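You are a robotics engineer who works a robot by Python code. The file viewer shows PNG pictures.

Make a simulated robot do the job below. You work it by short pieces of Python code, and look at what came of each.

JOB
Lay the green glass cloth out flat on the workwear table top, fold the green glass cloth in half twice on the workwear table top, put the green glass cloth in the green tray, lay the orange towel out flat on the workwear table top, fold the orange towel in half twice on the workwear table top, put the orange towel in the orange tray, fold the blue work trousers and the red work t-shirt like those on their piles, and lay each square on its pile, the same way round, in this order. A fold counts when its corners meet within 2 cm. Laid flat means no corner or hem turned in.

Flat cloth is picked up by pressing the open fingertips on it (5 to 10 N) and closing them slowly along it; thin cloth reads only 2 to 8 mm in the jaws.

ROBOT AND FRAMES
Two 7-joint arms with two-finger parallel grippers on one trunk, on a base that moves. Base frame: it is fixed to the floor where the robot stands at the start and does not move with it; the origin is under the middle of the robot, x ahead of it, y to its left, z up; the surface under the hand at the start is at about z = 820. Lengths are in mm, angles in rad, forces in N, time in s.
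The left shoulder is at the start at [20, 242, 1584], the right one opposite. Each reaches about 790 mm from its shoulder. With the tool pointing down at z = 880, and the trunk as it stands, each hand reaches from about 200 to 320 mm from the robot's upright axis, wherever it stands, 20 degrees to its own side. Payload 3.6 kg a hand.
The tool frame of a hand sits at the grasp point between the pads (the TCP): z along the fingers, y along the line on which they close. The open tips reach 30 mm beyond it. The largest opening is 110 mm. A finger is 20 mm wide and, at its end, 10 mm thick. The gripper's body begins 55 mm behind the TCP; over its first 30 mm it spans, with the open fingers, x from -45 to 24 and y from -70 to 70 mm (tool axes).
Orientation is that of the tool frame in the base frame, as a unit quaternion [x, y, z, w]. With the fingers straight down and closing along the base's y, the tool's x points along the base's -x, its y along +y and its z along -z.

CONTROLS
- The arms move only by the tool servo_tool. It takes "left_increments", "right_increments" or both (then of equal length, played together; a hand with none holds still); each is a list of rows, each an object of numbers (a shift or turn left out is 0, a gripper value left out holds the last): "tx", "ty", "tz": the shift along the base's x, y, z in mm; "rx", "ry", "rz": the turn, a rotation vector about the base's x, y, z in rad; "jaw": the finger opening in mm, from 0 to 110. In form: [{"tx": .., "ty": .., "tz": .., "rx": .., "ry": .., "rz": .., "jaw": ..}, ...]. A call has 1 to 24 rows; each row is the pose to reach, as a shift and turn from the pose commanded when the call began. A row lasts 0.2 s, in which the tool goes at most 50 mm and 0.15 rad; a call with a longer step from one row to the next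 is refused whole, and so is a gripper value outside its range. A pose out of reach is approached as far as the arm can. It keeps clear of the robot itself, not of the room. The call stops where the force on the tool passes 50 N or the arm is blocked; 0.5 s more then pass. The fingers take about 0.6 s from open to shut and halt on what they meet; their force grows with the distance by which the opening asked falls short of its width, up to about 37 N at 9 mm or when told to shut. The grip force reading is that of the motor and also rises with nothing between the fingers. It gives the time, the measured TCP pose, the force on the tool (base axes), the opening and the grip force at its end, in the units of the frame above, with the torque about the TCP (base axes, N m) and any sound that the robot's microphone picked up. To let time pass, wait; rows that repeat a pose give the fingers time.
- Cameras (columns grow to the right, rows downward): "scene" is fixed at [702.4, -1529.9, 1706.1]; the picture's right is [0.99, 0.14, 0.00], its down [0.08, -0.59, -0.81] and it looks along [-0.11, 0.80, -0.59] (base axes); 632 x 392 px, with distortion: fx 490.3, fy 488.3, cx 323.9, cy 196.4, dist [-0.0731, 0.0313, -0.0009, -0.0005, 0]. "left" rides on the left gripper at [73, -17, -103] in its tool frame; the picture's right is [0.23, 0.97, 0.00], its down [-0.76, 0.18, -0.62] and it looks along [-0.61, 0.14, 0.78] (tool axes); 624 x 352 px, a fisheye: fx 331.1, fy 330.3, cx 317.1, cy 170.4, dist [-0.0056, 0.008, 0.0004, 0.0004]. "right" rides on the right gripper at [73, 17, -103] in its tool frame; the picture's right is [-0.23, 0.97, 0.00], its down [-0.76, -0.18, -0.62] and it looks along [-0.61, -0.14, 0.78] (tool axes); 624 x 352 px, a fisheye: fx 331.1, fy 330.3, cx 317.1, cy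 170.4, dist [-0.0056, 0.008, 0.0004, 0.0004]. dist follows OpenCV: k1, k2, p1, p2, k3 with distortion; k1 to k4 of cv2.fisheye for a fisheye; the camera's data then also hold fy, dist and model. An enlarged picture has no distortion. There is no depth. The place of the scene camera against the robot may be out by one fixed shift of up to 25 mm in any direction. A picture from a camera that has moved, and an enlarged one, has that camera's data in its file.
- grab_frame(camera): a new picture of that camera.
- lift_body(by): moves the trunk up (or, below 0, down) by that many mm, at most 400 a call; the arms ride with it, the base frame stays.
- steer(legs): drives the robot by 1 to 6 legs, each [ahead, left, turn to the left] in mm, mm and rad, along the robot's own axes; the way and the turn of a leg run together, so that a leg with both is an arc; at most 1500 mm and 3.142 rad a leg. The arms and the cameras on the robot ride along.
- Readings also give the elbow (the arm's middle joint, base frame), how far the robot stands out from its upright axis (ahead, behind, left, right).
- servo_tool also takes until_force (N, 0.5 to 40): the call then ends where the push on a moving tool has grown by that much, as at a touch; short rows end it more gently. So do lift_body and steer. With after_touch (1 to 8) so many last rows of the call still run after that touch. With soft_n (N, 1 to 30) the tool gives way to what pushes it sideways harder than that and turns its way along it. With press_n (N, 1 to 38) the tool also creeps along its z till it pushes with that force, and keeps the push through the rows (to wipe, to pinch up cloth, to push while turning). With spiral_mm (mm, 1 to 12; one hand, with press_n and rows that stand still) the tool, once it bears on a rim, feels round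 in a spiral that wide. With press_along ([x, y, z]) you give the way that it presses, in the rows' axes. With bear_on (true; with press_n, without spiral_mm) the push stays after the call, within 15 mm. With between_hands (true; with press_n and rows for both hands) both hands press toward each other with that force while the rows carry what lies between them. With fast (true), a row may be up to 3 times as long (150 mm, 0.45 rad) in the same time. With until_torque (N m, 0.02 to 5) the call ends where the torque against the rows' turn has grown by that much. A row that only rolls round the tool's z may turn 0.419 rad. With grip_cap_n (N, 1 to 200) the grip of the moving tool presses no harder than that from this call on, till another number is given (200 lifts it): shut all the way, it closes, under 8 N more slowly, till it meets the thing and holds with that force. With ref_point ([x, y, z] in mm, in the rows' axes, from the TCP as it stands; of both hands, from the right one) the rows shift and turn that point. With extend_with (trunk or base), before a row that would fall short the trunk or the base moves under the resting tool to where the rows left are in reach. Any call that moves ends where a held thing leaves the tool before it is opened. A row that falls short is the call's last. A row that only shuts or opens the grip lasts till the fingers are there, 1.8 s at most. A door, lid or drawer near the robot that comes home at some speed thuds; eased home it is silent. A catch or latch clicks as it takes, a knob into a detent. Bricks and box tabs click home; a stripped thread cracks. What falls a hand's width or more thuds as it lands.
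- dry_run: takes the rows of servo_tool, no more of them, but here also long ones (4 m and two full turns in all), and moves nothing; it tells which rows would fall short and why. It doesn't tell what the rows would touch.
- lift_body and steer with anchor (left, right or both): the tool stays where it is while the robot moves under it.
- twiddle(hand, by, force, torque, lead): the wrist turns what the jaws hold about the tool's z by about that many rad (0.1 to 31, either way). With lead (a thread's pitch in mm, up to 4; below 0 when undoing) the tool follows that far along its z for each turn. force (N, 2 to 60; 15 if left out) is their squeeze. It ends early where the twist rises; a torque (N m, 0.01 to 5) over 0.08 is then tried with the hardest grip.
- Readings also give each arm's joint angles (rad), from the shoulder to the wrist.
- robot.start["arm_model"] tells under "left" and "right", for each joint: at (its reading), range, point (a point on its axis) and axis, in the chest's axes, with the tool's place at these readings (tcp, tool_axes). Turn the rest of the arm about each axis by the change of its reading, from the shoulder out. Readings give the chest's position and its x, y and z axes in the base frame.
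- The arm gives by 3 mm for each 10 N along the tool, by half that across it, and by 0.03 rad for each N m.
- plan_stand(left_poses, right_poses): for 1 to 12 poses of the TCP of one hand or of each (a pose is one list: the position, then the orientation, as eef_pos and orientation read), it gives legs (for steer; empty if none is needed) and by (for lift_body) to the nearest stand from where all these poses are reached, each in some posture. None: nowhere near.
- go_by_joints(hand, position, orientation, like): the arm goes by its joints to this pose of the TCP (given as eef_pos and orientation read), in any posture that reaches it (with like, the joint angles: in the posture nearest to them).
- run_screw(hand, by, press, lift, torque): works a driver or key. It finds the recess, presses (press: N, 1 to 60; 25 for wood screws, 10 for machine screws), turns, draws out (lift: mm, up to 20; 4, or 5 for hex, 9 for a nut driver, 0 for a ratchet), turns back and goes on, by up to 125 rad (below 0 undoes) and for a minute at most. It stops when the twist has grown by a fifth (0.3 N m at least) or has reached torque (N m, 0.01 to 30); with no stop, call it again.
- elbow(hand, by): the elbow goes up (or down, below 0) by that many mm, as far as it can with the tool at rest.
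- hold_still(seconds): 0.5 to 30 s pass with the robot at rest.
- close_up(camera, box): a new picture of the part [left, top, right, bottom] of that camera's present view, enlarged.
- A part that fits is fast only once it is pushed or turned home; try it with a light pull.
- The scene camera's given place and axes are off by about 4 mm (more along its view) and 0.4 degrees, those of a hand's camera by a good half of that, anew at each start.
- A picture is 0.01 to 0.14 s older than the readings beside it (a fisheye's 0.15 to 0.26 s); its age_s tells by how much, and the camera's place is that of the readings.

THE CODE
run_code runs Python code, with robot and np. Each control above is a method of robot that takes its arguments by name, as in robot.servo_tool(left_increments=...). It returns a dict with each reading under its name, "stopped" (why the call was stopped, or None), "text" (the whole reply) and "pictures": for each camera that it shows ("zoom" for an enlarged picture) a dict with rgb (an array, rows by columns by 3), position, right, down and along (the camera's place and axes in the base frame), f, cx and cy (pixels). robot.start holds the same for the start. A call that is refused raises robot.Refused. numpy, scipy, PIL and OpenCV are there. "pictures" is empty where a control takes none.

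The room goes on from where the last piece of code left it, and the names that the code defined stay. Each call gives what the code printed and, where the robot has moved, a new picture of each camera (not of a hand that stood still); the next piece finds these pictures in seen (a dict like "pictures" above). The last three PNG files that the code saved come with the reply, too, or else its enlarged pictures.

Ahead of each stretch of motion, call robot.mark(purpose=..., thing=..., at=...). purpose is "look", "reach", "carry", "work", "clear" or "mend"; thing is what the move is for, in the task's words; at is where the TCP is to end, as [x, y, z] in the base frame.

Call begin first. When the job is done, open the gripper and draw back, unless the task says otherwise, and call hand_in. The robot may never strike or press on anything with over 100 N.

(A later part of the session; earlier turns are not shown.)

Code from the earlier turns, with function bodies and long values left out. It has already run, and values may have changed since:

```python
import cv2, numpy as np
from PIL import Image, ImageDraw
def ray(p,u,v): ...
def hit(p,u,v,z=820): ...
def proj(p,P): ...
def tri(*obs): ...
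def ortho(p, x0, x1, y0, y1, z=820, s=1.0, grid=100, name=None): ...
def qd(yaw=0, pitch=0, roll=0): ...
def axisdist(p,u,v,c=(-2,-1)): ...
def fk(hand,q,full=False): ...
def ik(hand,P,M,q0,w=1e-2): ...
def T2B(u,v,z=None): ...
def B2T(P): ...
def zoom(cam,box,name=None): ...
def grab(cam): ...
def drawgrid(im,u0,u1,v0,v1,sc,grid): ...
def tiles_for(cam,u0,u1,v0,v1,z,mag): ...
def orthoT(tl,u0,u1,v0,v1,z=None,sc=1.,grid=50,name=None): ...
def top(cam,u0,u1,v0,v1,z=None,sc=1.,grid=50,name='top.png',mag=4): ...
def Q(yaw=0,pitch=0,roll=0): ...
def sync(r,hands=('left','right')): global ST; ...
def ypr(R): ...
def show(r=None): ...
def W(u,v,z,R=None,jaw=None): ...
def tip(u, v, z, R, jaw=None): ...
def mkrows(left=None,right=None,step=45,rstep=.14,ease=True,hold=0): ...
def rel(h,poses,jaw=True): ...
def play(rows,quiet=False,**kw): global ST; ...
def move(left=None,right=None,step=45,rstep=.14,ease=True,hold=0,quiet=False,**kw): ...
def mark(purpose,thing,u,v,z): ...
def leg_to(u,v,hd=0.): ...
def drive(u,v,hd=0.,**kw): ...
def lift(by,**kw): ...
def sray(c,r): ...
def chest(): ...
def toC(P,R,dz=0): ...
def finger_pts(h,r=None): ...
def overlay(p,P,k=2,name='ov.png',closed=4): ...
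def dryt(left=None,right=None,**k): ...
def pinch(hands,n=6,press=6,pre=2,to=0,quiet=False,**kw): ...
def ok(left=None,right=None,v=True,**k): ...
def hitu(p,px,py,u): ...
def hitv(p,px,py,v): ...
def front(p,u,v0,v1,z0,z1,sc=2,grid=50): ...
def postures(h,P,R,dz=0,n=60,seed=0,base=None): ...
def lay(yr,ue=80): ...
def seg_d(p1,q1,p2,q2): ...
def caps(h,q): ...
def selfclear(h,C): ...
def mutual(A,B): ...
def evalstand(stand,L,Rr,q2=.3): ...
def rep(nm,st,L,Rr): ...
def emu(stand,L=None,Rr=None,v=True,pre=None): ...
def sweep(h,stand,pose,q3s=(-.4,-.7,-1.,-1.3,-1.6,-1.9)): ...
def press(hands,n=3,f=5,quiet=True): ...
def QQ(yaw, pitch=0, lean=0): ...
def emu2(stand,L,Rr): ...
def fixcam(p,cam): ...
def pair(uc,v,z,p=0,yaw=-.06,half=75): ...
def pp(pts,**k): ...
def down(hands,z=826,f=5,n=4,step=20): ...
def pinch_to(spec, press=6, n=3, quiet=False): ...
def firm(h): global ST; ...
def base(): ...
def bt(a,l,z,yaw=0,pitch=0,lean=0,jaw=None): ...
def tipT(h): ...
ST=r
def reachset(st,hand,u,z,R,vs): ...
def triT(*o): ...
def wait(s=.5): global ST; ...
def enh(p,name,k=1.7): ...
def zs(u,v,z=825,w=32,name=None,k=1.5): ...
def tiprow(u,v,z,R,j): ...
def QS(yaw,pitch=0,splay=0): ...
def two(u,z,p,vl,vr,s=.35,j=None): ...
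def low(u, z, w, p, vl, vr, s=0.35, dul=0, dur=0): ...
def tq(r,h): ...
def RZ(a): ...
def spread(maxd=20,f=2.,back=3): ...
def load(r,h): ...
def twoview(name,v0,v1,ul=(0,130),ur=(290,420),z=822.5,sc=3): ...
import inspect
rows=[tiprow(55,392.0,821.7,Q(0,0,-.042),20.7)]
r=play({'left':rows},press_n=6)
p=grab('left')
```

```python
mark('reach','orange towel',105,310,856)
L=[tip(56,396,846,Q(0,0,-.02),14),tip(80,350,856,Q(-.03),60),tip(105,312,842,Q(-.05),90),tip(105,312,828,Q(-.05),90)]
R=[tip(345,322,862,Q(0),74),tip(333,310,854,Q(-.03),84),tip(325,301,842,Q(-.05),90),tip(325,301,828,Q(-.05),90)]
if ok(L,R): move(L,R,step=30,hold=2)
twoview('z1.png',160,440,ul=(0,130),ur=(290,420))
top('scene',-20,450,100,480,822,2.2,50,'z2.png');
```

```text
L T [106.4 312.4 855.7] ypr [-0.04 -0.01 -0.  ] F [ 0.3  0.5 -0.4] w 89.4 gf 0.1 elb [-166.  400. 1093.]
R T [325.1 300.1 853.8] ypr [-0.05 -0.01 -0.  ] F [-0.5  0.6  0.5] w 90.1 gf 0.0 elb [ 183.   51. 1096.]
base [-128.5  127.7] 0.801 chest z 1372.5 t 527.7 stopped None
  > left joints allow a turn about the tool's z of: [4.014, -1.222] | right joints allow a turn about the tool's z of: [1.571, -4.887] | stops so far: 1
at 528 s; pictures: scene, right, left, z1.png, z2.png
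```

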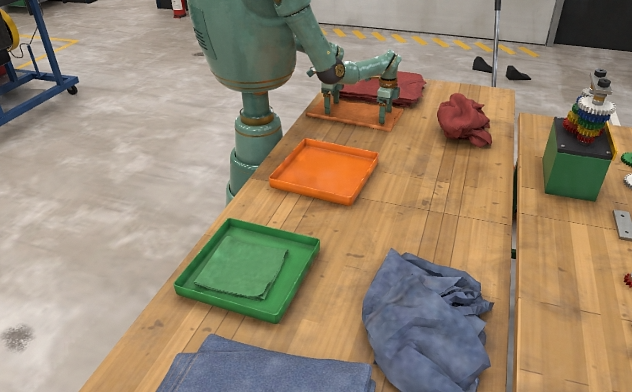

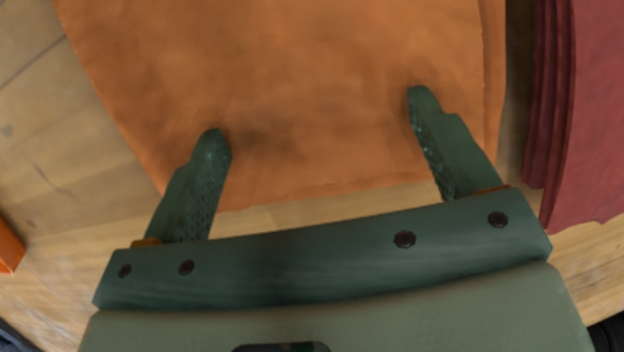

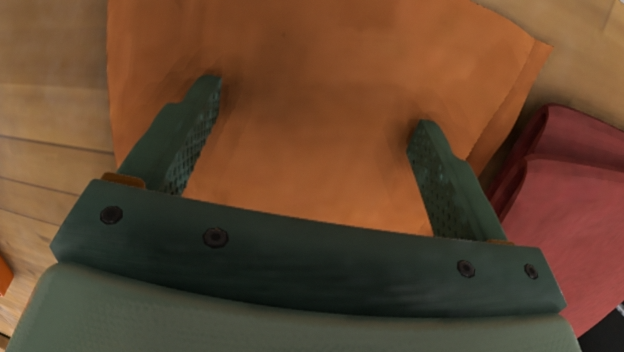

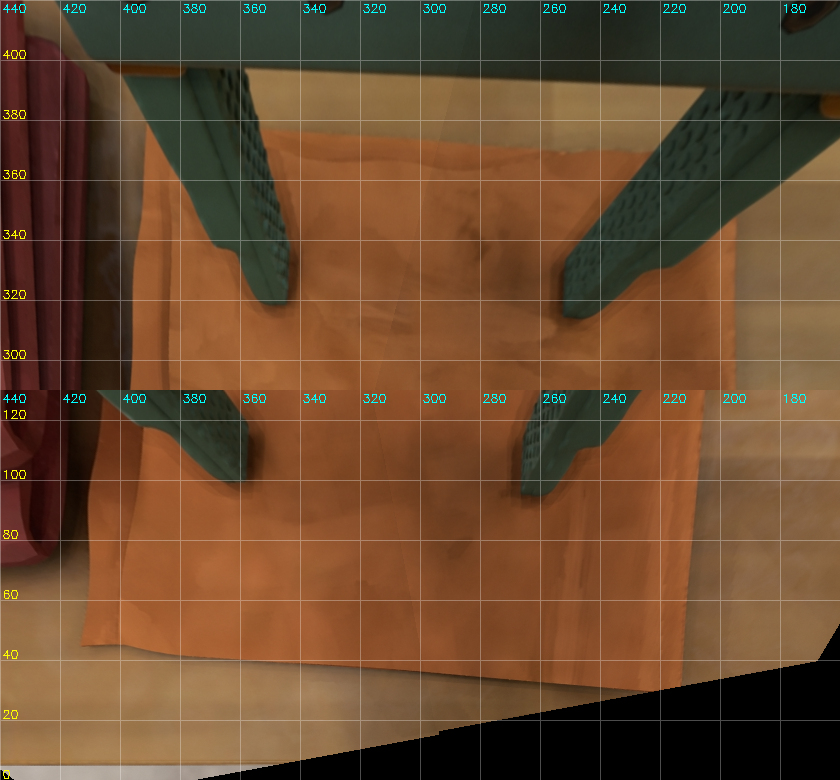

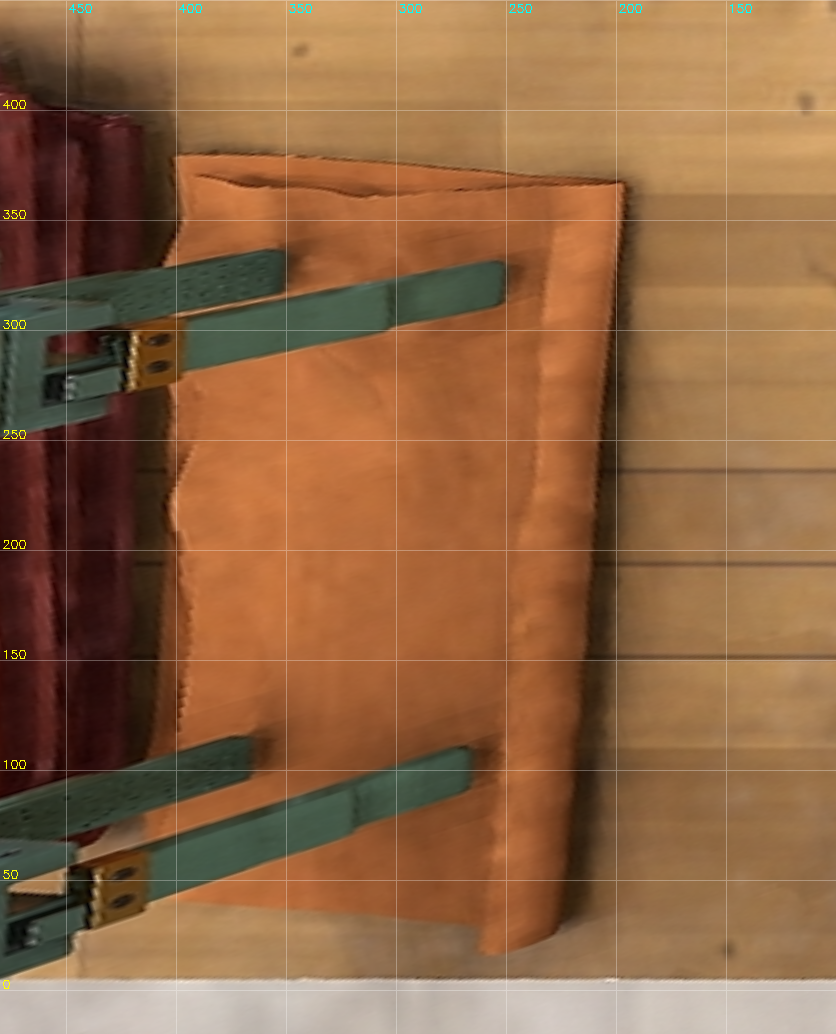

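```python
mark('work','orange towel',43,272,852)
r=press(['left','right'],3,5); print(load(r,'left'),load(r,'right'))
a,b=tipT('left'),tipT('right')
A1=np.array([43,272.]); 
rows={'left':[],'right':[]}
d=b[:2]-a[:2]
for s in [.08,.25,.5,.75,.92,1,1]:
    th=.065*s; c=a[:2]+(A1-a[:2])*s; e=c+np.array([d[0]*np.cos(th)-d[1]*np.sin(th),d[0]*np.sin(th)+d[1]*np.cos(th)])
    rows['left'].append(tiprow(c[0],c[1],a[2],Q(-.05+th),90)); rows['right'].append(tiprow(e[0],e[1],b[2],Q(-.05+th),90))
r=play(rows,press_n=5); print(load(r,'left'),load(r,'right'))
wait(.5)
twoview('z1.png',140,420,ul=(-50,100),ur=(220,350))
top('scene',-60,400,100,480,822,2.2,50,'z2.png');
```

```text
left: Fz -0.8 y-load -78 tipz 822.40 roll -0.001 w 89.4 right: Fz -1.5 y-load 11 tipz 822.30 roll 0.001 w 90.0
L T [ 43.1 273.  852.8] ypr [0.01 0.01 0.  ] F [1.5 0.7 6.3] w 89.4 gf 0.1 elb [-221.  390. 1077.]
R T [261.9 274.9 852.2] ypr [0.01 0.01 0.  ] F [0.7 0.6 5.4] w 90.1 gf 0.0 elb [ 141.   16. 1067.]
base [-128.5  127.7] 0.801 chest z 1373.3 t 530.2 stopped None
  > left joints allow a turn about the tool's z of: [4.538, -1.396] | right joints allow a turn about the tool's z of: [1.047, -5.236] | stops so far: 1
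left: Fz -6.3 y-load 2 tipz 822.80 roll 0.000 w 89.4 right: Fz -5.4 y-load 12 tipz 822.20 roll 0.001 w 90.1
at 531 s; pictures: scene, right, left, z1.png, z2.png
```

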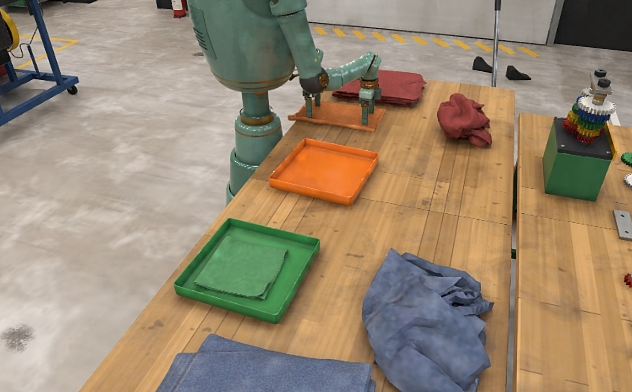

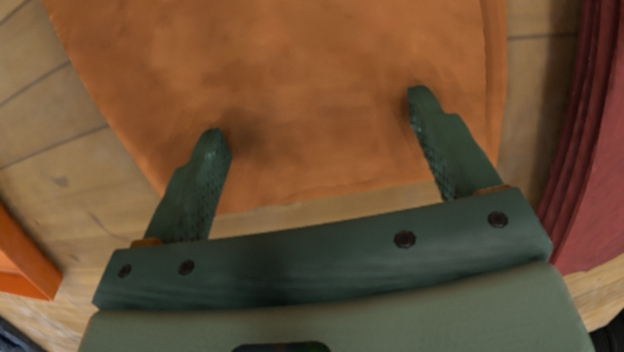

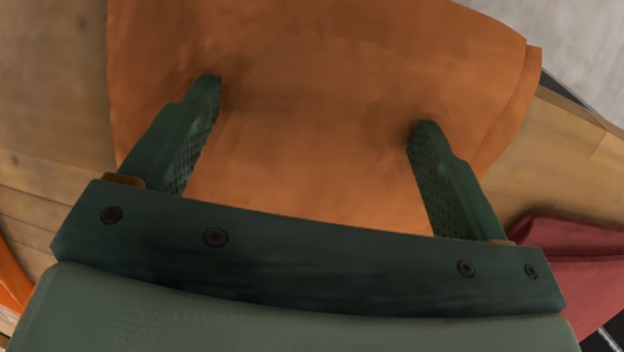

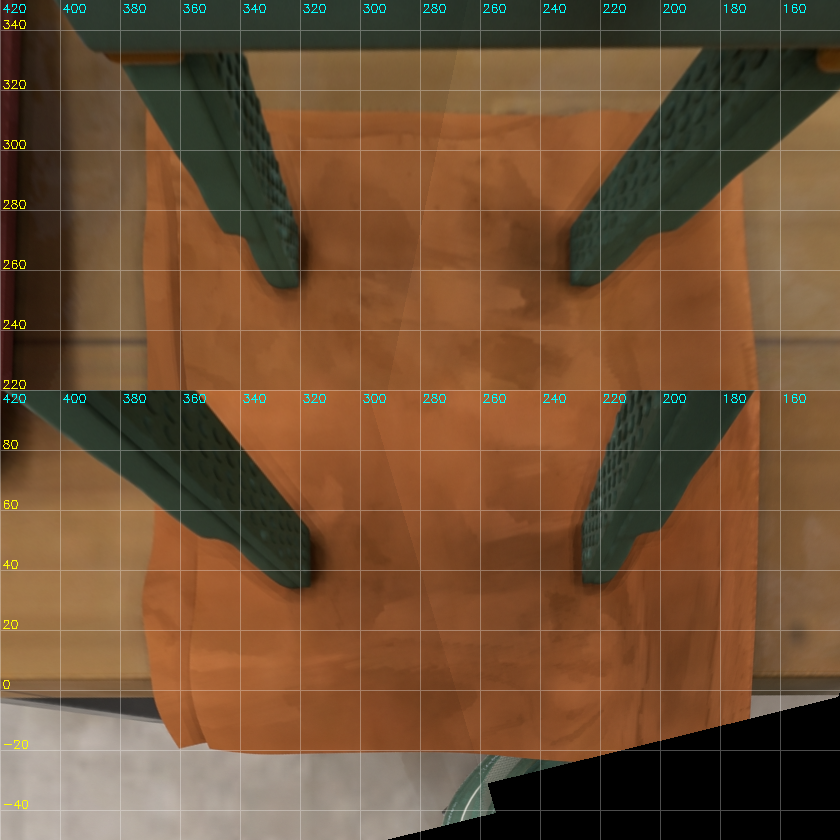

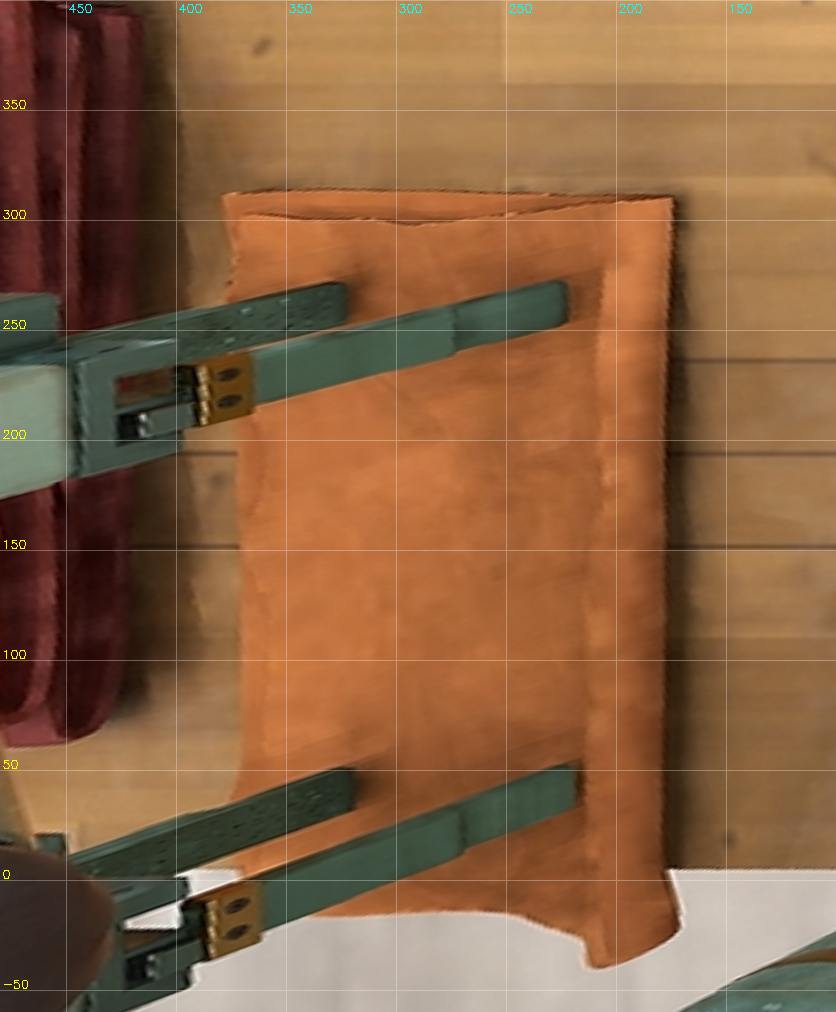

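```python
mark('clear','orange towel',70,330,915)
L=[tip(48,280,845,Q(.05),88),tip(70,330,885,Q(.7),70)]
R=[tip(260,275,845,Q(0),88),tip(215,262,885,Q(-.1),70)]
print(ok(L,R))
a=low(-48,778,70,1.1,345,192)
emu2((-330,268,0,1372),[a[0]],[a[1]])
a=low(-8,822,2,1.1,345,192)
emu2((-330,268,0,1372),[a[0]],[a[1]])
```

```text
True
(-330, 268, 0, 1372) every row is in reach;
(-330, 268, 0, 1372) every row is in reach;
at 531 s; pictures: scene
```

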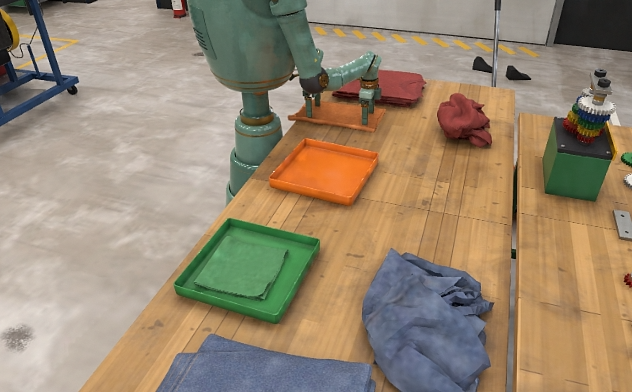

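```python
move(L,R,step=35,quiet=True)
mark('reach','orange towel',-60,345,830)
drive(-330,268,0)
a=low(-52,790,70,1.1,345,192)
tl,tr=tipT('left'),tipT('right'); print(tl,tr)
L=[tip(-50,320,870,QS(.8,.5,-.18),70),a[0]]; R=[tip(-30,150,870,QS(-1.25,.55,.18),70),a[1]]
print(ok(L,R))
```

```text
L T [-46.4 260.9 911.5] ypr [-0.09 -0.    0.  ] F [-0.2  0.2 -0.1] w 70.0 gf 0.0 elb [-213.  494. 1074.]
R T [  5.6 109.8 911.2] ypr [-0.9  -0.   -0.01] F [-0.1 -0.2 -0.2] w 69.7 gf 0.1 elb [-264.   26. 1064.]
base [-333.3  264.8] 0.007 chest z 1374.0 t 535.8 stopped None
  > stops so far: 1
[-46.5  260.96 881.5 ] [  5.36 109.76 881.2 ]
True
at 536 s; pictures: scene, right, left
```

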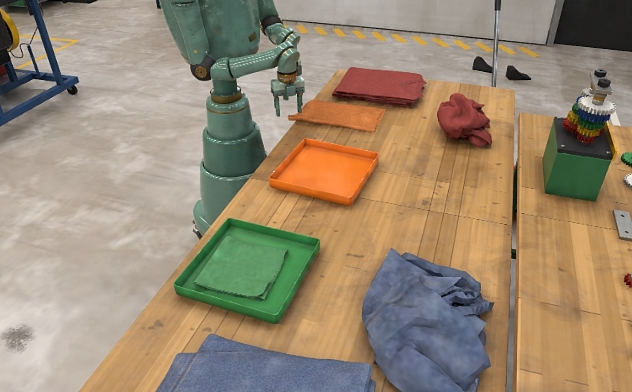

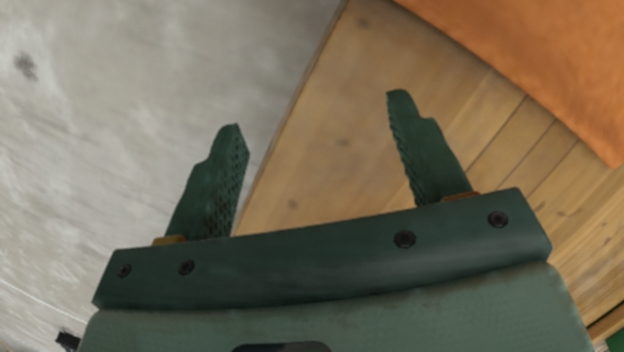

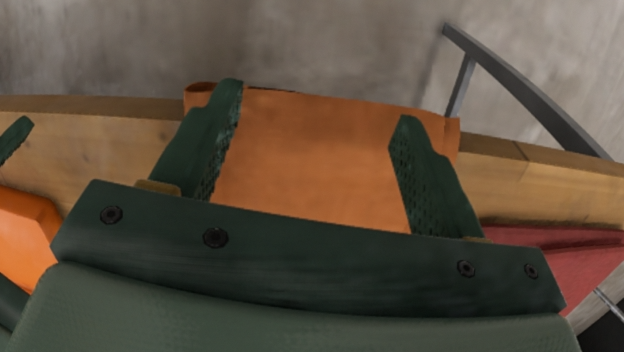

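```python
move(L,R,step=35,hold=2)
wait(.5)
pl,pr=grab('left'),grab('right')
a_=enh(pl,'z1.png',2); enh(pr,'z2.png',2)
zs(-10,230,825,50,'z3.png');
```

```text
L T [-60.3 354.3 834.7] ypr [ 1.25 -0.15 -1.13] F [-0.6 -0.5  0.5] w 70.0 gf 0.0 elb [-441.  488. 1092.]
R T [-59.7 179.1 834.3] ypr [-1.25 -0.16  1.12] F [ 0.1 -0.3 -1. ] w 69.7 gf 0.1 elb [-436.   27. 1090.]
base [-333.1  264.7] 0.007 chest z 1374.0 t 539.4 stopped None
  > left joints allow a turn about the tool's z of: [0.698, -2.618] | right joints allow a turn about the tool's z of: [2.618, -1.047] | stops so far: 1
at 540 s; pictures: scene, right, left, z1.png, z2.png, z3.png
```

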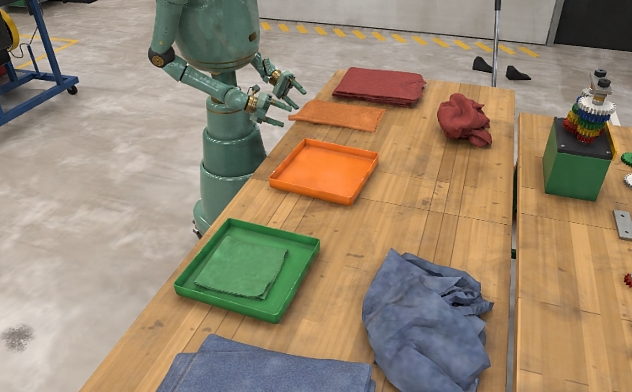

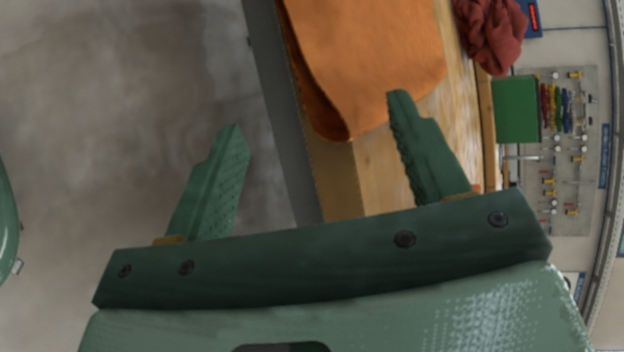

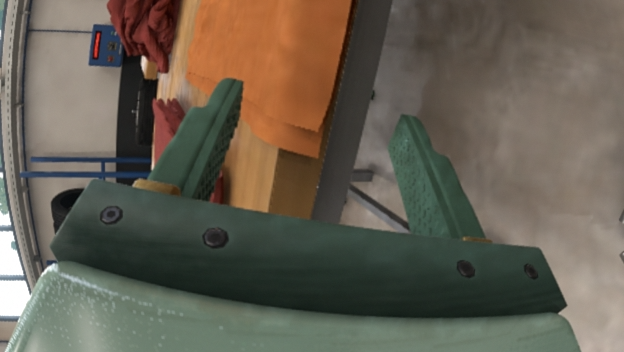

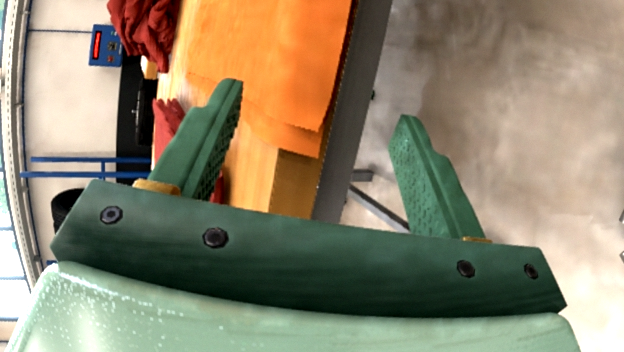

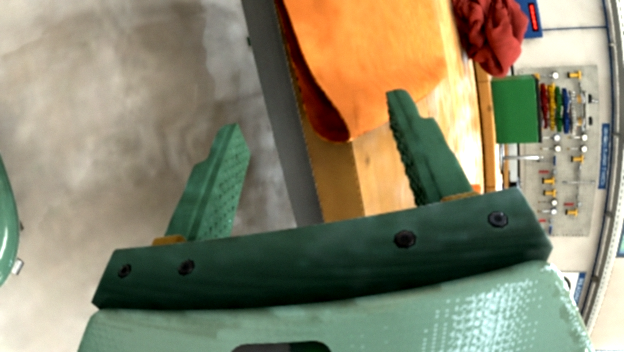

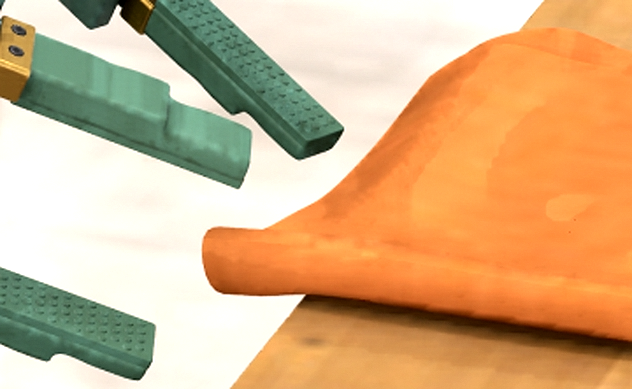

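```python
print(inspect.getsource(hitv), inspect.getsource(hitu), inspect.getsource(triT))
print('top corner',hitv(pl,318,131,360),'bottom corner',hitv(pl,318,157,371))
print('table edge top', hitv(pl,275,149,371))
ps=zs(-10,200,825,40,'z3.png')
print(hitv(pr,349,139,173),hitv(pr,325,138,175), hitu(pr,349,139,-26),hitu(pr,325,138,-26),hitu(pr,345,118,-26),hitu(pr,310,120,-26))
zoom('left',[230,70,390,200],'z1.png'); zoom('right',[250,30,410,160],'z2.png');
```

```text
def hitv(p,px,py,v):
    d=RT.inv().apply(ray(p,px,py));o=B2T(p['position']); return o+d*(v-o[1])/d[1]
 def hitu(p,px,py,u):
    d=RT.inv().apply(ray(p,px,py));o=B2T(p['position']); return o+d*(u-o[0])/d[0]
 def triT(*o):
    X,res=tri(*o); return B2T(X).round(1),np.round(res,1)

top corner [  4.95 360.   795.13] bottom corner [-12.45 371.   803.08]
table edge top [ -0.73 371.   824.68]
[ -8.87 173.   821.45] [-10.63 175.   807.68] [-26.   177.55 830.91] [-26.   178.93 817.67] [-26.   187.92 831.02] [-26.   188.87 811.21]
at 540 s; pictures: z3.png, z1.png, z2.png
```

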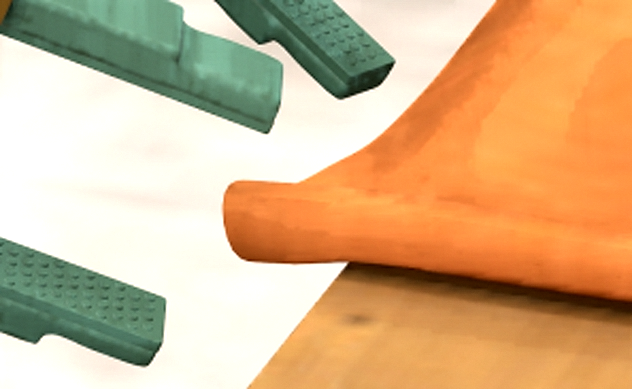

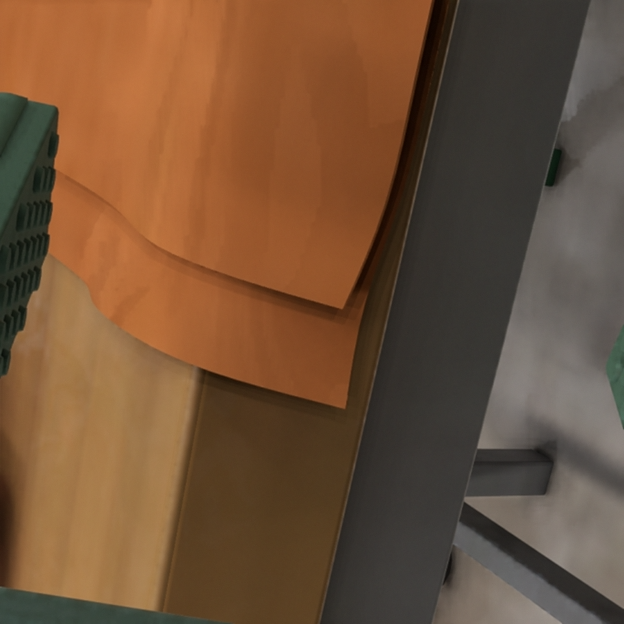

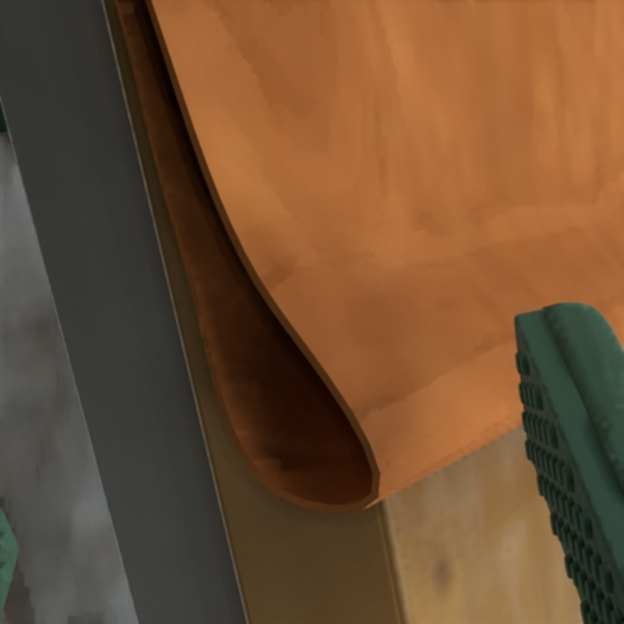

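```python
mark('reach','orange towel',-30,348,838)
P=[(-25,788,68),(-7,788,64),(-7,793,58),(-12,802,50),(-14,812,42),(-10,819,34)]
LR=[low(u,z,w,1.1,348,192) for u,z,w in P]
rows={'left':[(a[0],a[1],float(a[2])) for a,b in LR],'right':[(b[0],b[1],float(b[2])) for a,b in LR]}
for h in rows: rows[h]+= [rows[h][-1]]
play(rows); wait(.5)
zoom('left',[230,50,390,180],'z1.png'); zoom('right',[250,50,410,180],'z2.png'); zs(-10,240,825,55,'z3.png');
```

```text
L T [-27.9 357.4 847.9] ypr [ 1.26 -0.15 -1.12] F [ 0.1 -0.2 -0.3] w 33.5 gf 0.0 elb [-413.  519. 1080.]
R T [-25.2 181.5 847.3] ypr [-1.25 -0.16  1.13] F [-0.1 -0.5  0. ] w 34.1 gf 0.0 elb [-410.   19. 1081.]
base [-333.1  264.7] 0.007 chest z 1374.0 t 541.5 stopped None
  > left joints allow a turn about the tool's z of: [5.934, -4.189] | right joints allow a turn about the tool's z of: [4.189, -5.934] | stops so far: 1
at 542 s; pictures: scene, right, left, z1.png, z2.png, z3.png
```

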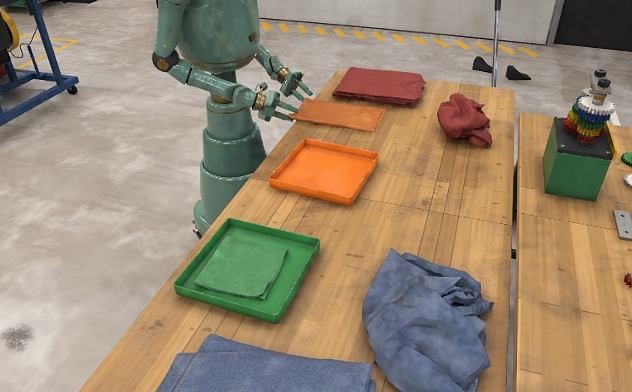

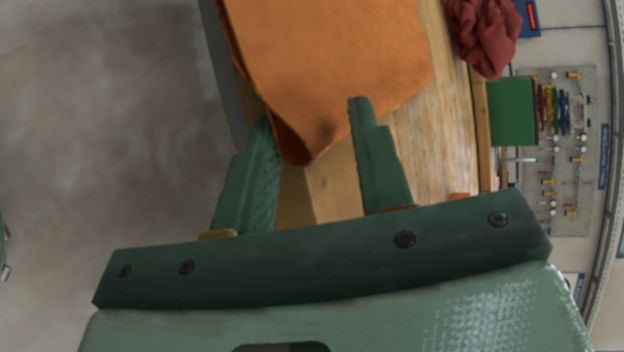

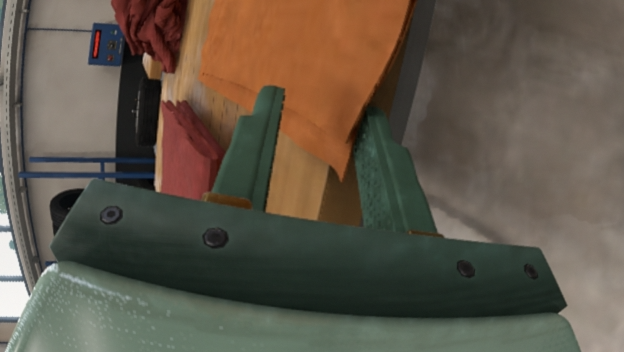

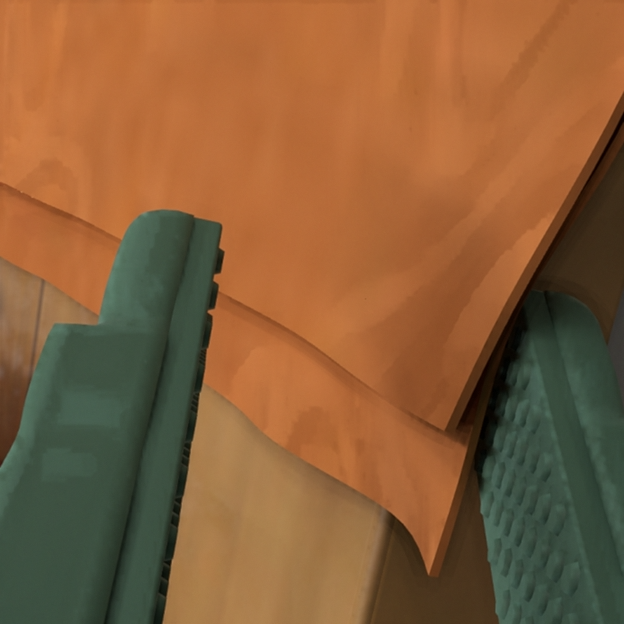

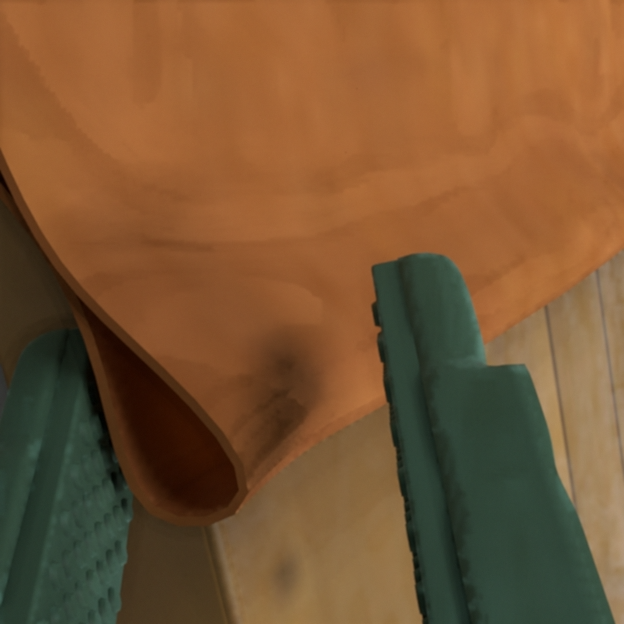

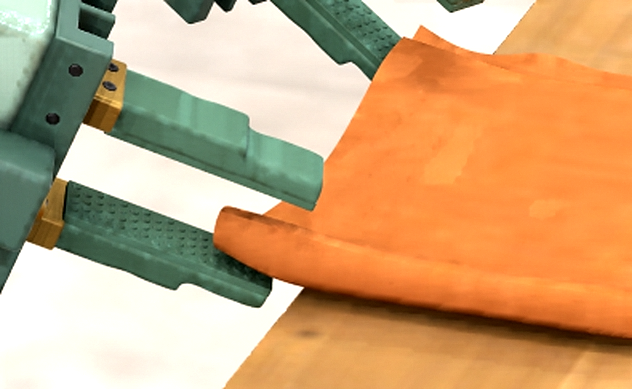

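```python
P=[(-9,820.5,24),(-8,821.5,12),(-8,822,3),(-8,822.5,0),(-8,822.7,0)]
LR=[low(u,z,w,1.1,348,192) for u,z,w in P]
rows={'left':[(a[0],a[1],float(a[2])) for a,b in LR],'right':[(b[0],b[1],float(b[2])) for a,b in LR]}
play(rows); wait(.5); show()
zoom('left',[230,50,390,180],'z1.png'); zoom('right',[250,50,410,180],'z2.png'); 
top('scene',-60,400,100,480,822,2.2,50,'z3.png');
```

```text
L T [-30.2 356.1 838.1] ypr [ 1.25 -0.15 -1.13] F [1.2 0.1 6.2] w 2.7 gf 37.0 elb [-417.  501. 1083.]
R T [-32.3 180.9 838.3] ypr [-1.25 -0.16  1.14] F [0.5 0.1 6.3] w 2.5 gf 37.8 elb [-412.   26. 1079.]
base [-333.1  264.7] 0.007 chest z 1374.2 t 543.1 stopped None
  > left joints allow a turn about the tool's z of: [1.222, -2.618] | right joints allow a turn about the tool's z of: [2.618, -1.396] | stops so far: 1
L T [-30.3 356.1 838.1] ypr [ 1.25 -0.15 -1.14] F [ 1.8 -0.3  6.1] w 2.7 gf 36.8 elb [-417.  501. 1083.]
R T [-32.4 180.9 838.3] ypr [-1.25 -0.16  1.14] F [1.7 0.9 5.9] w 2.5 gf 37.4 elb [-411.   26. 1081.]
base [-333.1  264.7] 0.007 chest z 1374.1 t 543.6 stopped None
  > stops so far: 1
at 544 s; pictures: scene, right, left, z1.png, z2.png, z3.png
```

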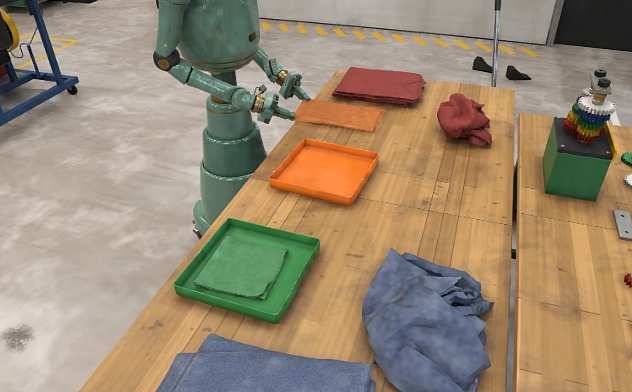

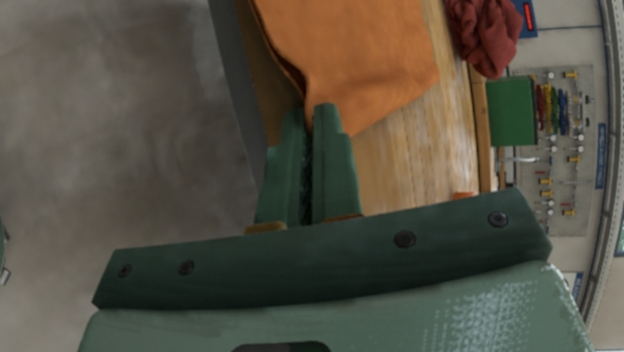

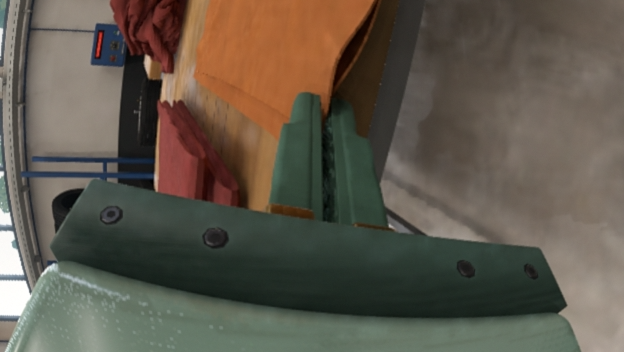

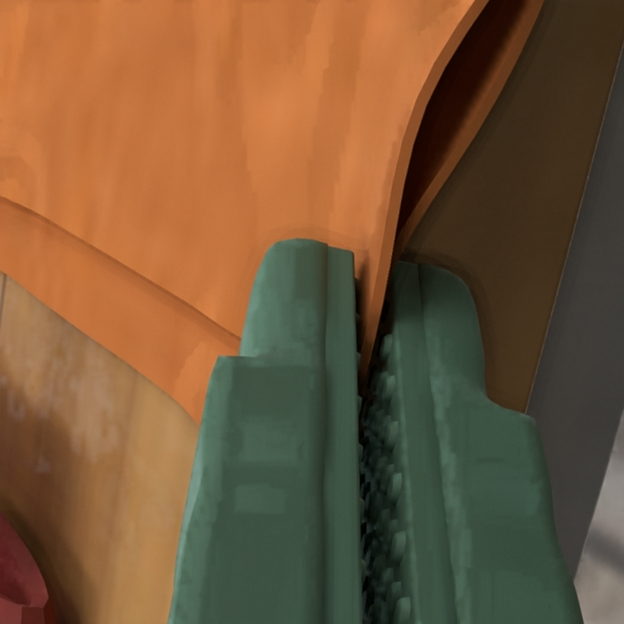

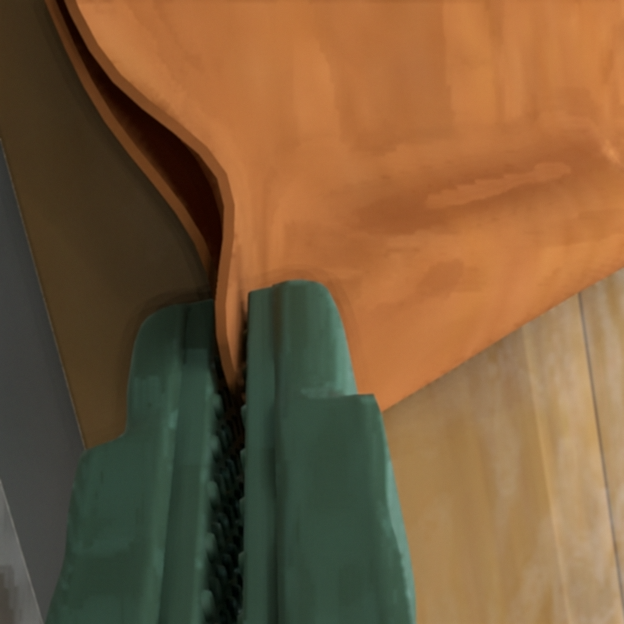

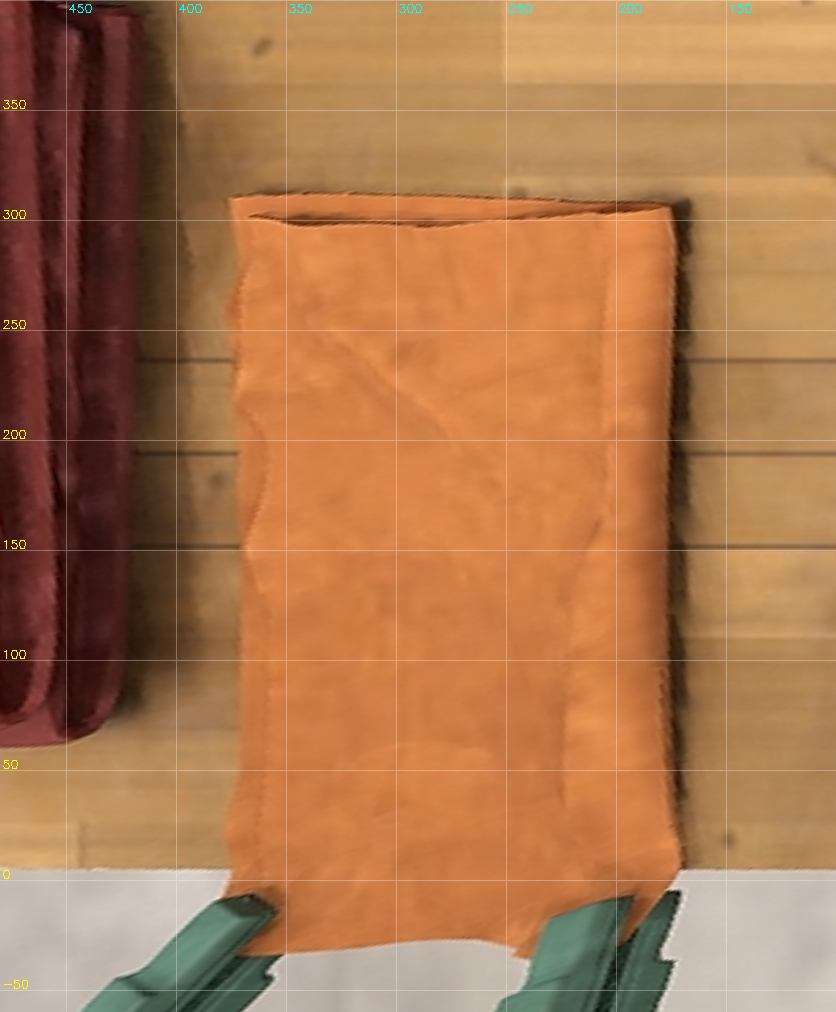

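```python
mark('work','orange towel',275,348,866)
vl,vr=348,192
P=[two(-7,845,1.0,vl,vr),two(20,880,.75,vl,vr),two(58,912,.4,vl,vr)]
L=[a for a,b in P]; R=[b for a,b in P]
if ok(L,R): move(L,R,step=25,hold=1)
zs(120,250,850,110,'z1.png');
```

```text
L T [ 48.  358.2 939.6] ypr [ 1.42 -0.32 -0.42] F [-0.6 -1.2 -0.7] w 2.4 gf 37.1 elb [-240.  613. 1086.]
R T [ 49.4 178.4 936.8] ypr [-1.42 -0.32  0.42] F [-0.1  1.  -0.3] w 2.5 gf 37.6 elb [-276.  -19. 1065.]
base [-333.1  264.7] 0.007 chest z 1373.6 t 546.3 stopped None
  > left joints allow a turn about the tool's z of: [6.283, -0.698] | right joints allow a turn about the tool's z of: [0.698, -6.283] | stops so far: 1
at 546 s; pictures: scene, right, left, z1.png
```

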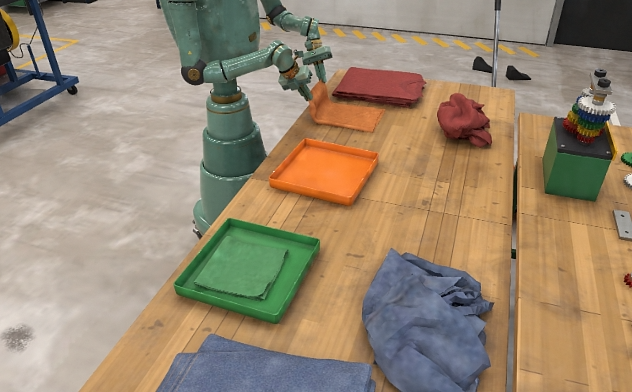

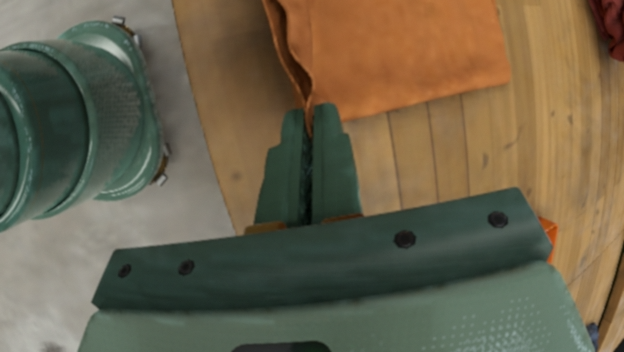

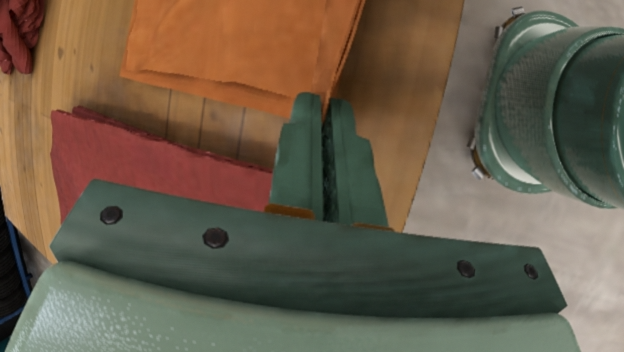

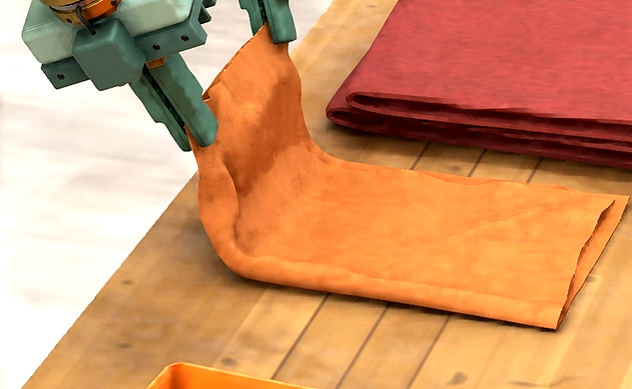

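```python
b=base(); drive(b[0]+133,b[1],b[2])
tl,tr=tipT('left'),tipT('right'); print(tl,tr)
P=[two(235,874,.25,vl,vr),two(258,856,.15,vl,vr)]
L=[a for a,b in P]; R=[b for a,b in P]
if ok(L,R): move(L,R,step=20,hold=1)
wait(.5)
zs(220,250,840,90,'z1.png')
def lrview(name,u0,u1,vl=(300,420),vr=(130,250),z=822.5,sc=3.5):
    a=orthoT(tiles_for('left',u0,u1,*vl,z,2),u0,u1,*vl,z,sc,20); b=orthoT(tiles_for('right',u0,u1,*vr,z,2),u0,u1,*vr,z,sc,20)
    Image.fromarray(np.hstack([a,b])).save(name)
lrview('z2.png',120,380)
```

```text
L T [182.1 356.3 938.2] ypr [ 1.42 -0.32 -0.42] F [-0.2 -1.2 -0.1] w 2.4 gf 37.6 elb [-107.  612. 1086.]
R T [181.2 177.8 938.3] ypr [-1.43 -0.32  0.42] F [-0.2  1.4  0.3] w 2.5 gf 37.0 elb [-141.  -20. 1063.]
base [-201.6  260. ] 0.006 chest z 1373.8 t 548.3 stopped None
  > stops so far: 1
[192.99 345.97 912.23] [192.24 188.08 912.36]
L T [252.1 358.2 885.7] ypr [ 1.51 -0.35 -0.16] F [-0.4 -0.4 -0.3] w 2.4 gf 36.8 elb [ -24.  566. 1100.]
R T [254.6 182.  882.5] ypr [-1.51 -0.34  0.16] F [-0.8  0.9 -0.4] w 2.5 gf 36.8 elb [ -40.   15. 1084.]
base [-201.9  260.1] 0.006 chest z 1373.8 t 550.0 stopped None
  > left joints allow a turn about the tool's z of: [5.585, -0.698] | right joints allow a turn about the tool's z of: [0.698, -5.585] | stops so far: 1
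at 550 s; pictures: scene, right, left, z1.png, z2.png
```

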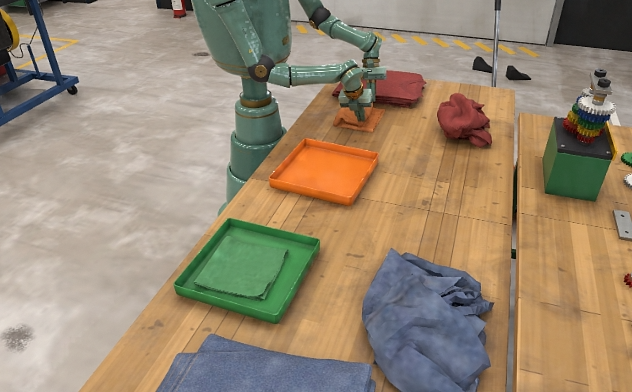

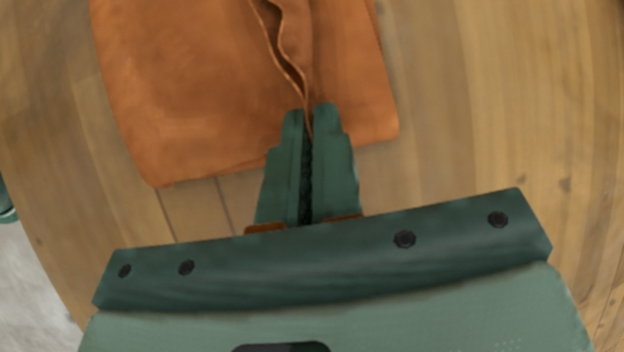

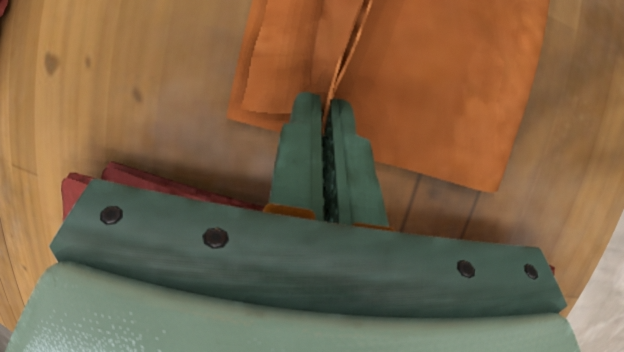

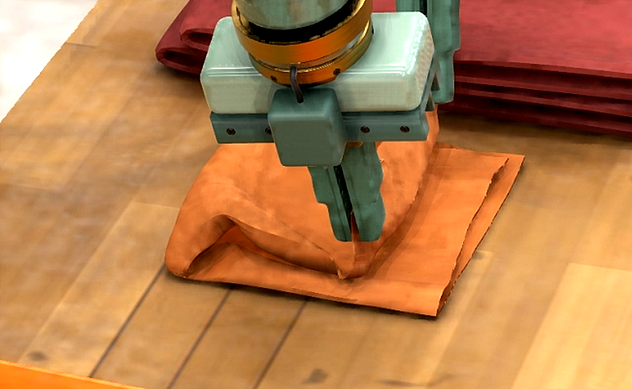

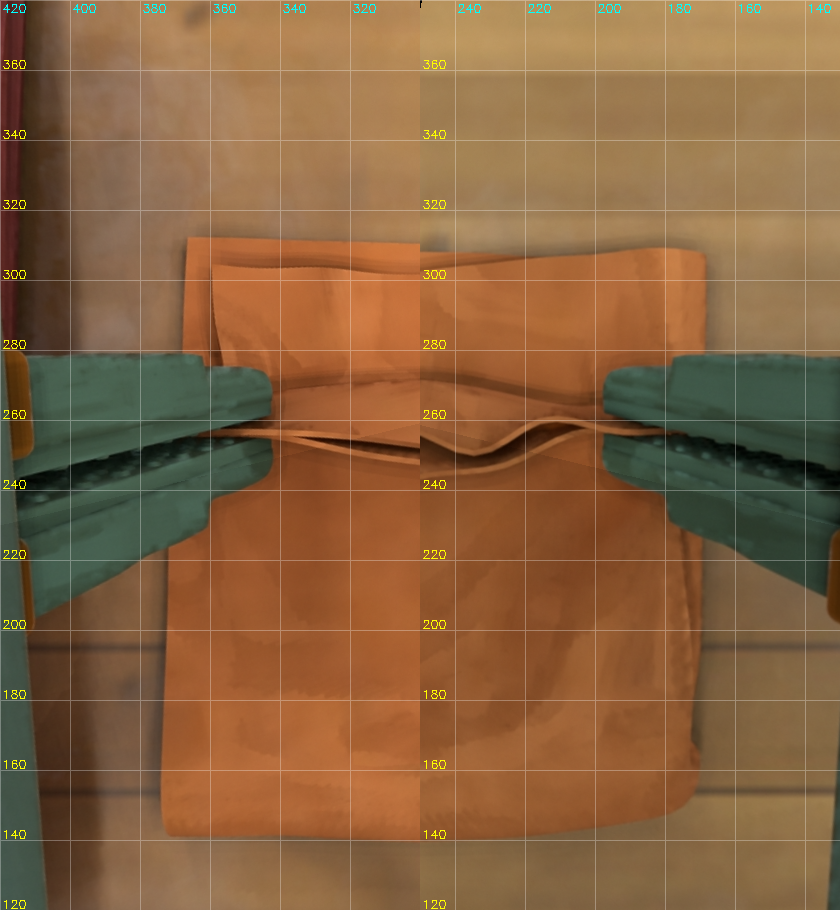

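```python
vl,vr=346.5,191
P=[two(266,848,.1,vl,vr),two(275,839,.05,vl,vr)]
move([a for a,b in P],[b for a,b in P],step=12,hold=1,quiet=True)
mark('clear','orange towel',320,356,920)
P=[two(278,839,.05,vl,vr,j=10),two(286,838,.05,vl,vr,j=30),two(300,838,.05,vl,vr,j=30),two(314,840,.05,vl,vr,j=30)]
rows={'left':[(a[0],a[1],float(a[2])) for a,b in P],'right':[(b[0],b[1],float(b[2])) for a,b in P]}
P=[two(320,852,.08,vl,vr,j=30),two(318,872,.12,vl,vr,j=34),two(305,895,.18,vl,vr,j=40),two(305,895,.18,vl,vr,j=40)]
rows['left']+=[(a[0],a[1],float(a[2])) for a,b in P]; rows['right']+=[(b[0],b[1],float(b[2])) for a,b in P]
play(rows); wait(.5)
zs(230,270,830,70,'z1.png')
lrview('z2.png',120,380,z=826)
```

```text
L T [299.8 359.7 924.1] ypr [ 1.5  -0.35 -0.19] F [-0.3  0.5  0.4] w 40.2 gf 0.0 elb [  11.  552. 1118.]
R T [300.8 180.9 921.7] ypr [-1.51 -0.34  0.19] F [ 0.2 -0.8 -1. ] w 39.8 gf 0.0 elb [  -5.   21. 1105.]
base [-201.8  260.1] 0.006 chest z 1374.3 t 554.3 stopped None
  > left joints allow a turn about the tool's z of: [5.585, -0.698] | right joints allow a turn about the tool's z of: [0.698, -5.585] | stops so far: 1
at 555 s; pictures: scene, right, left, z1.png, z2.png
```

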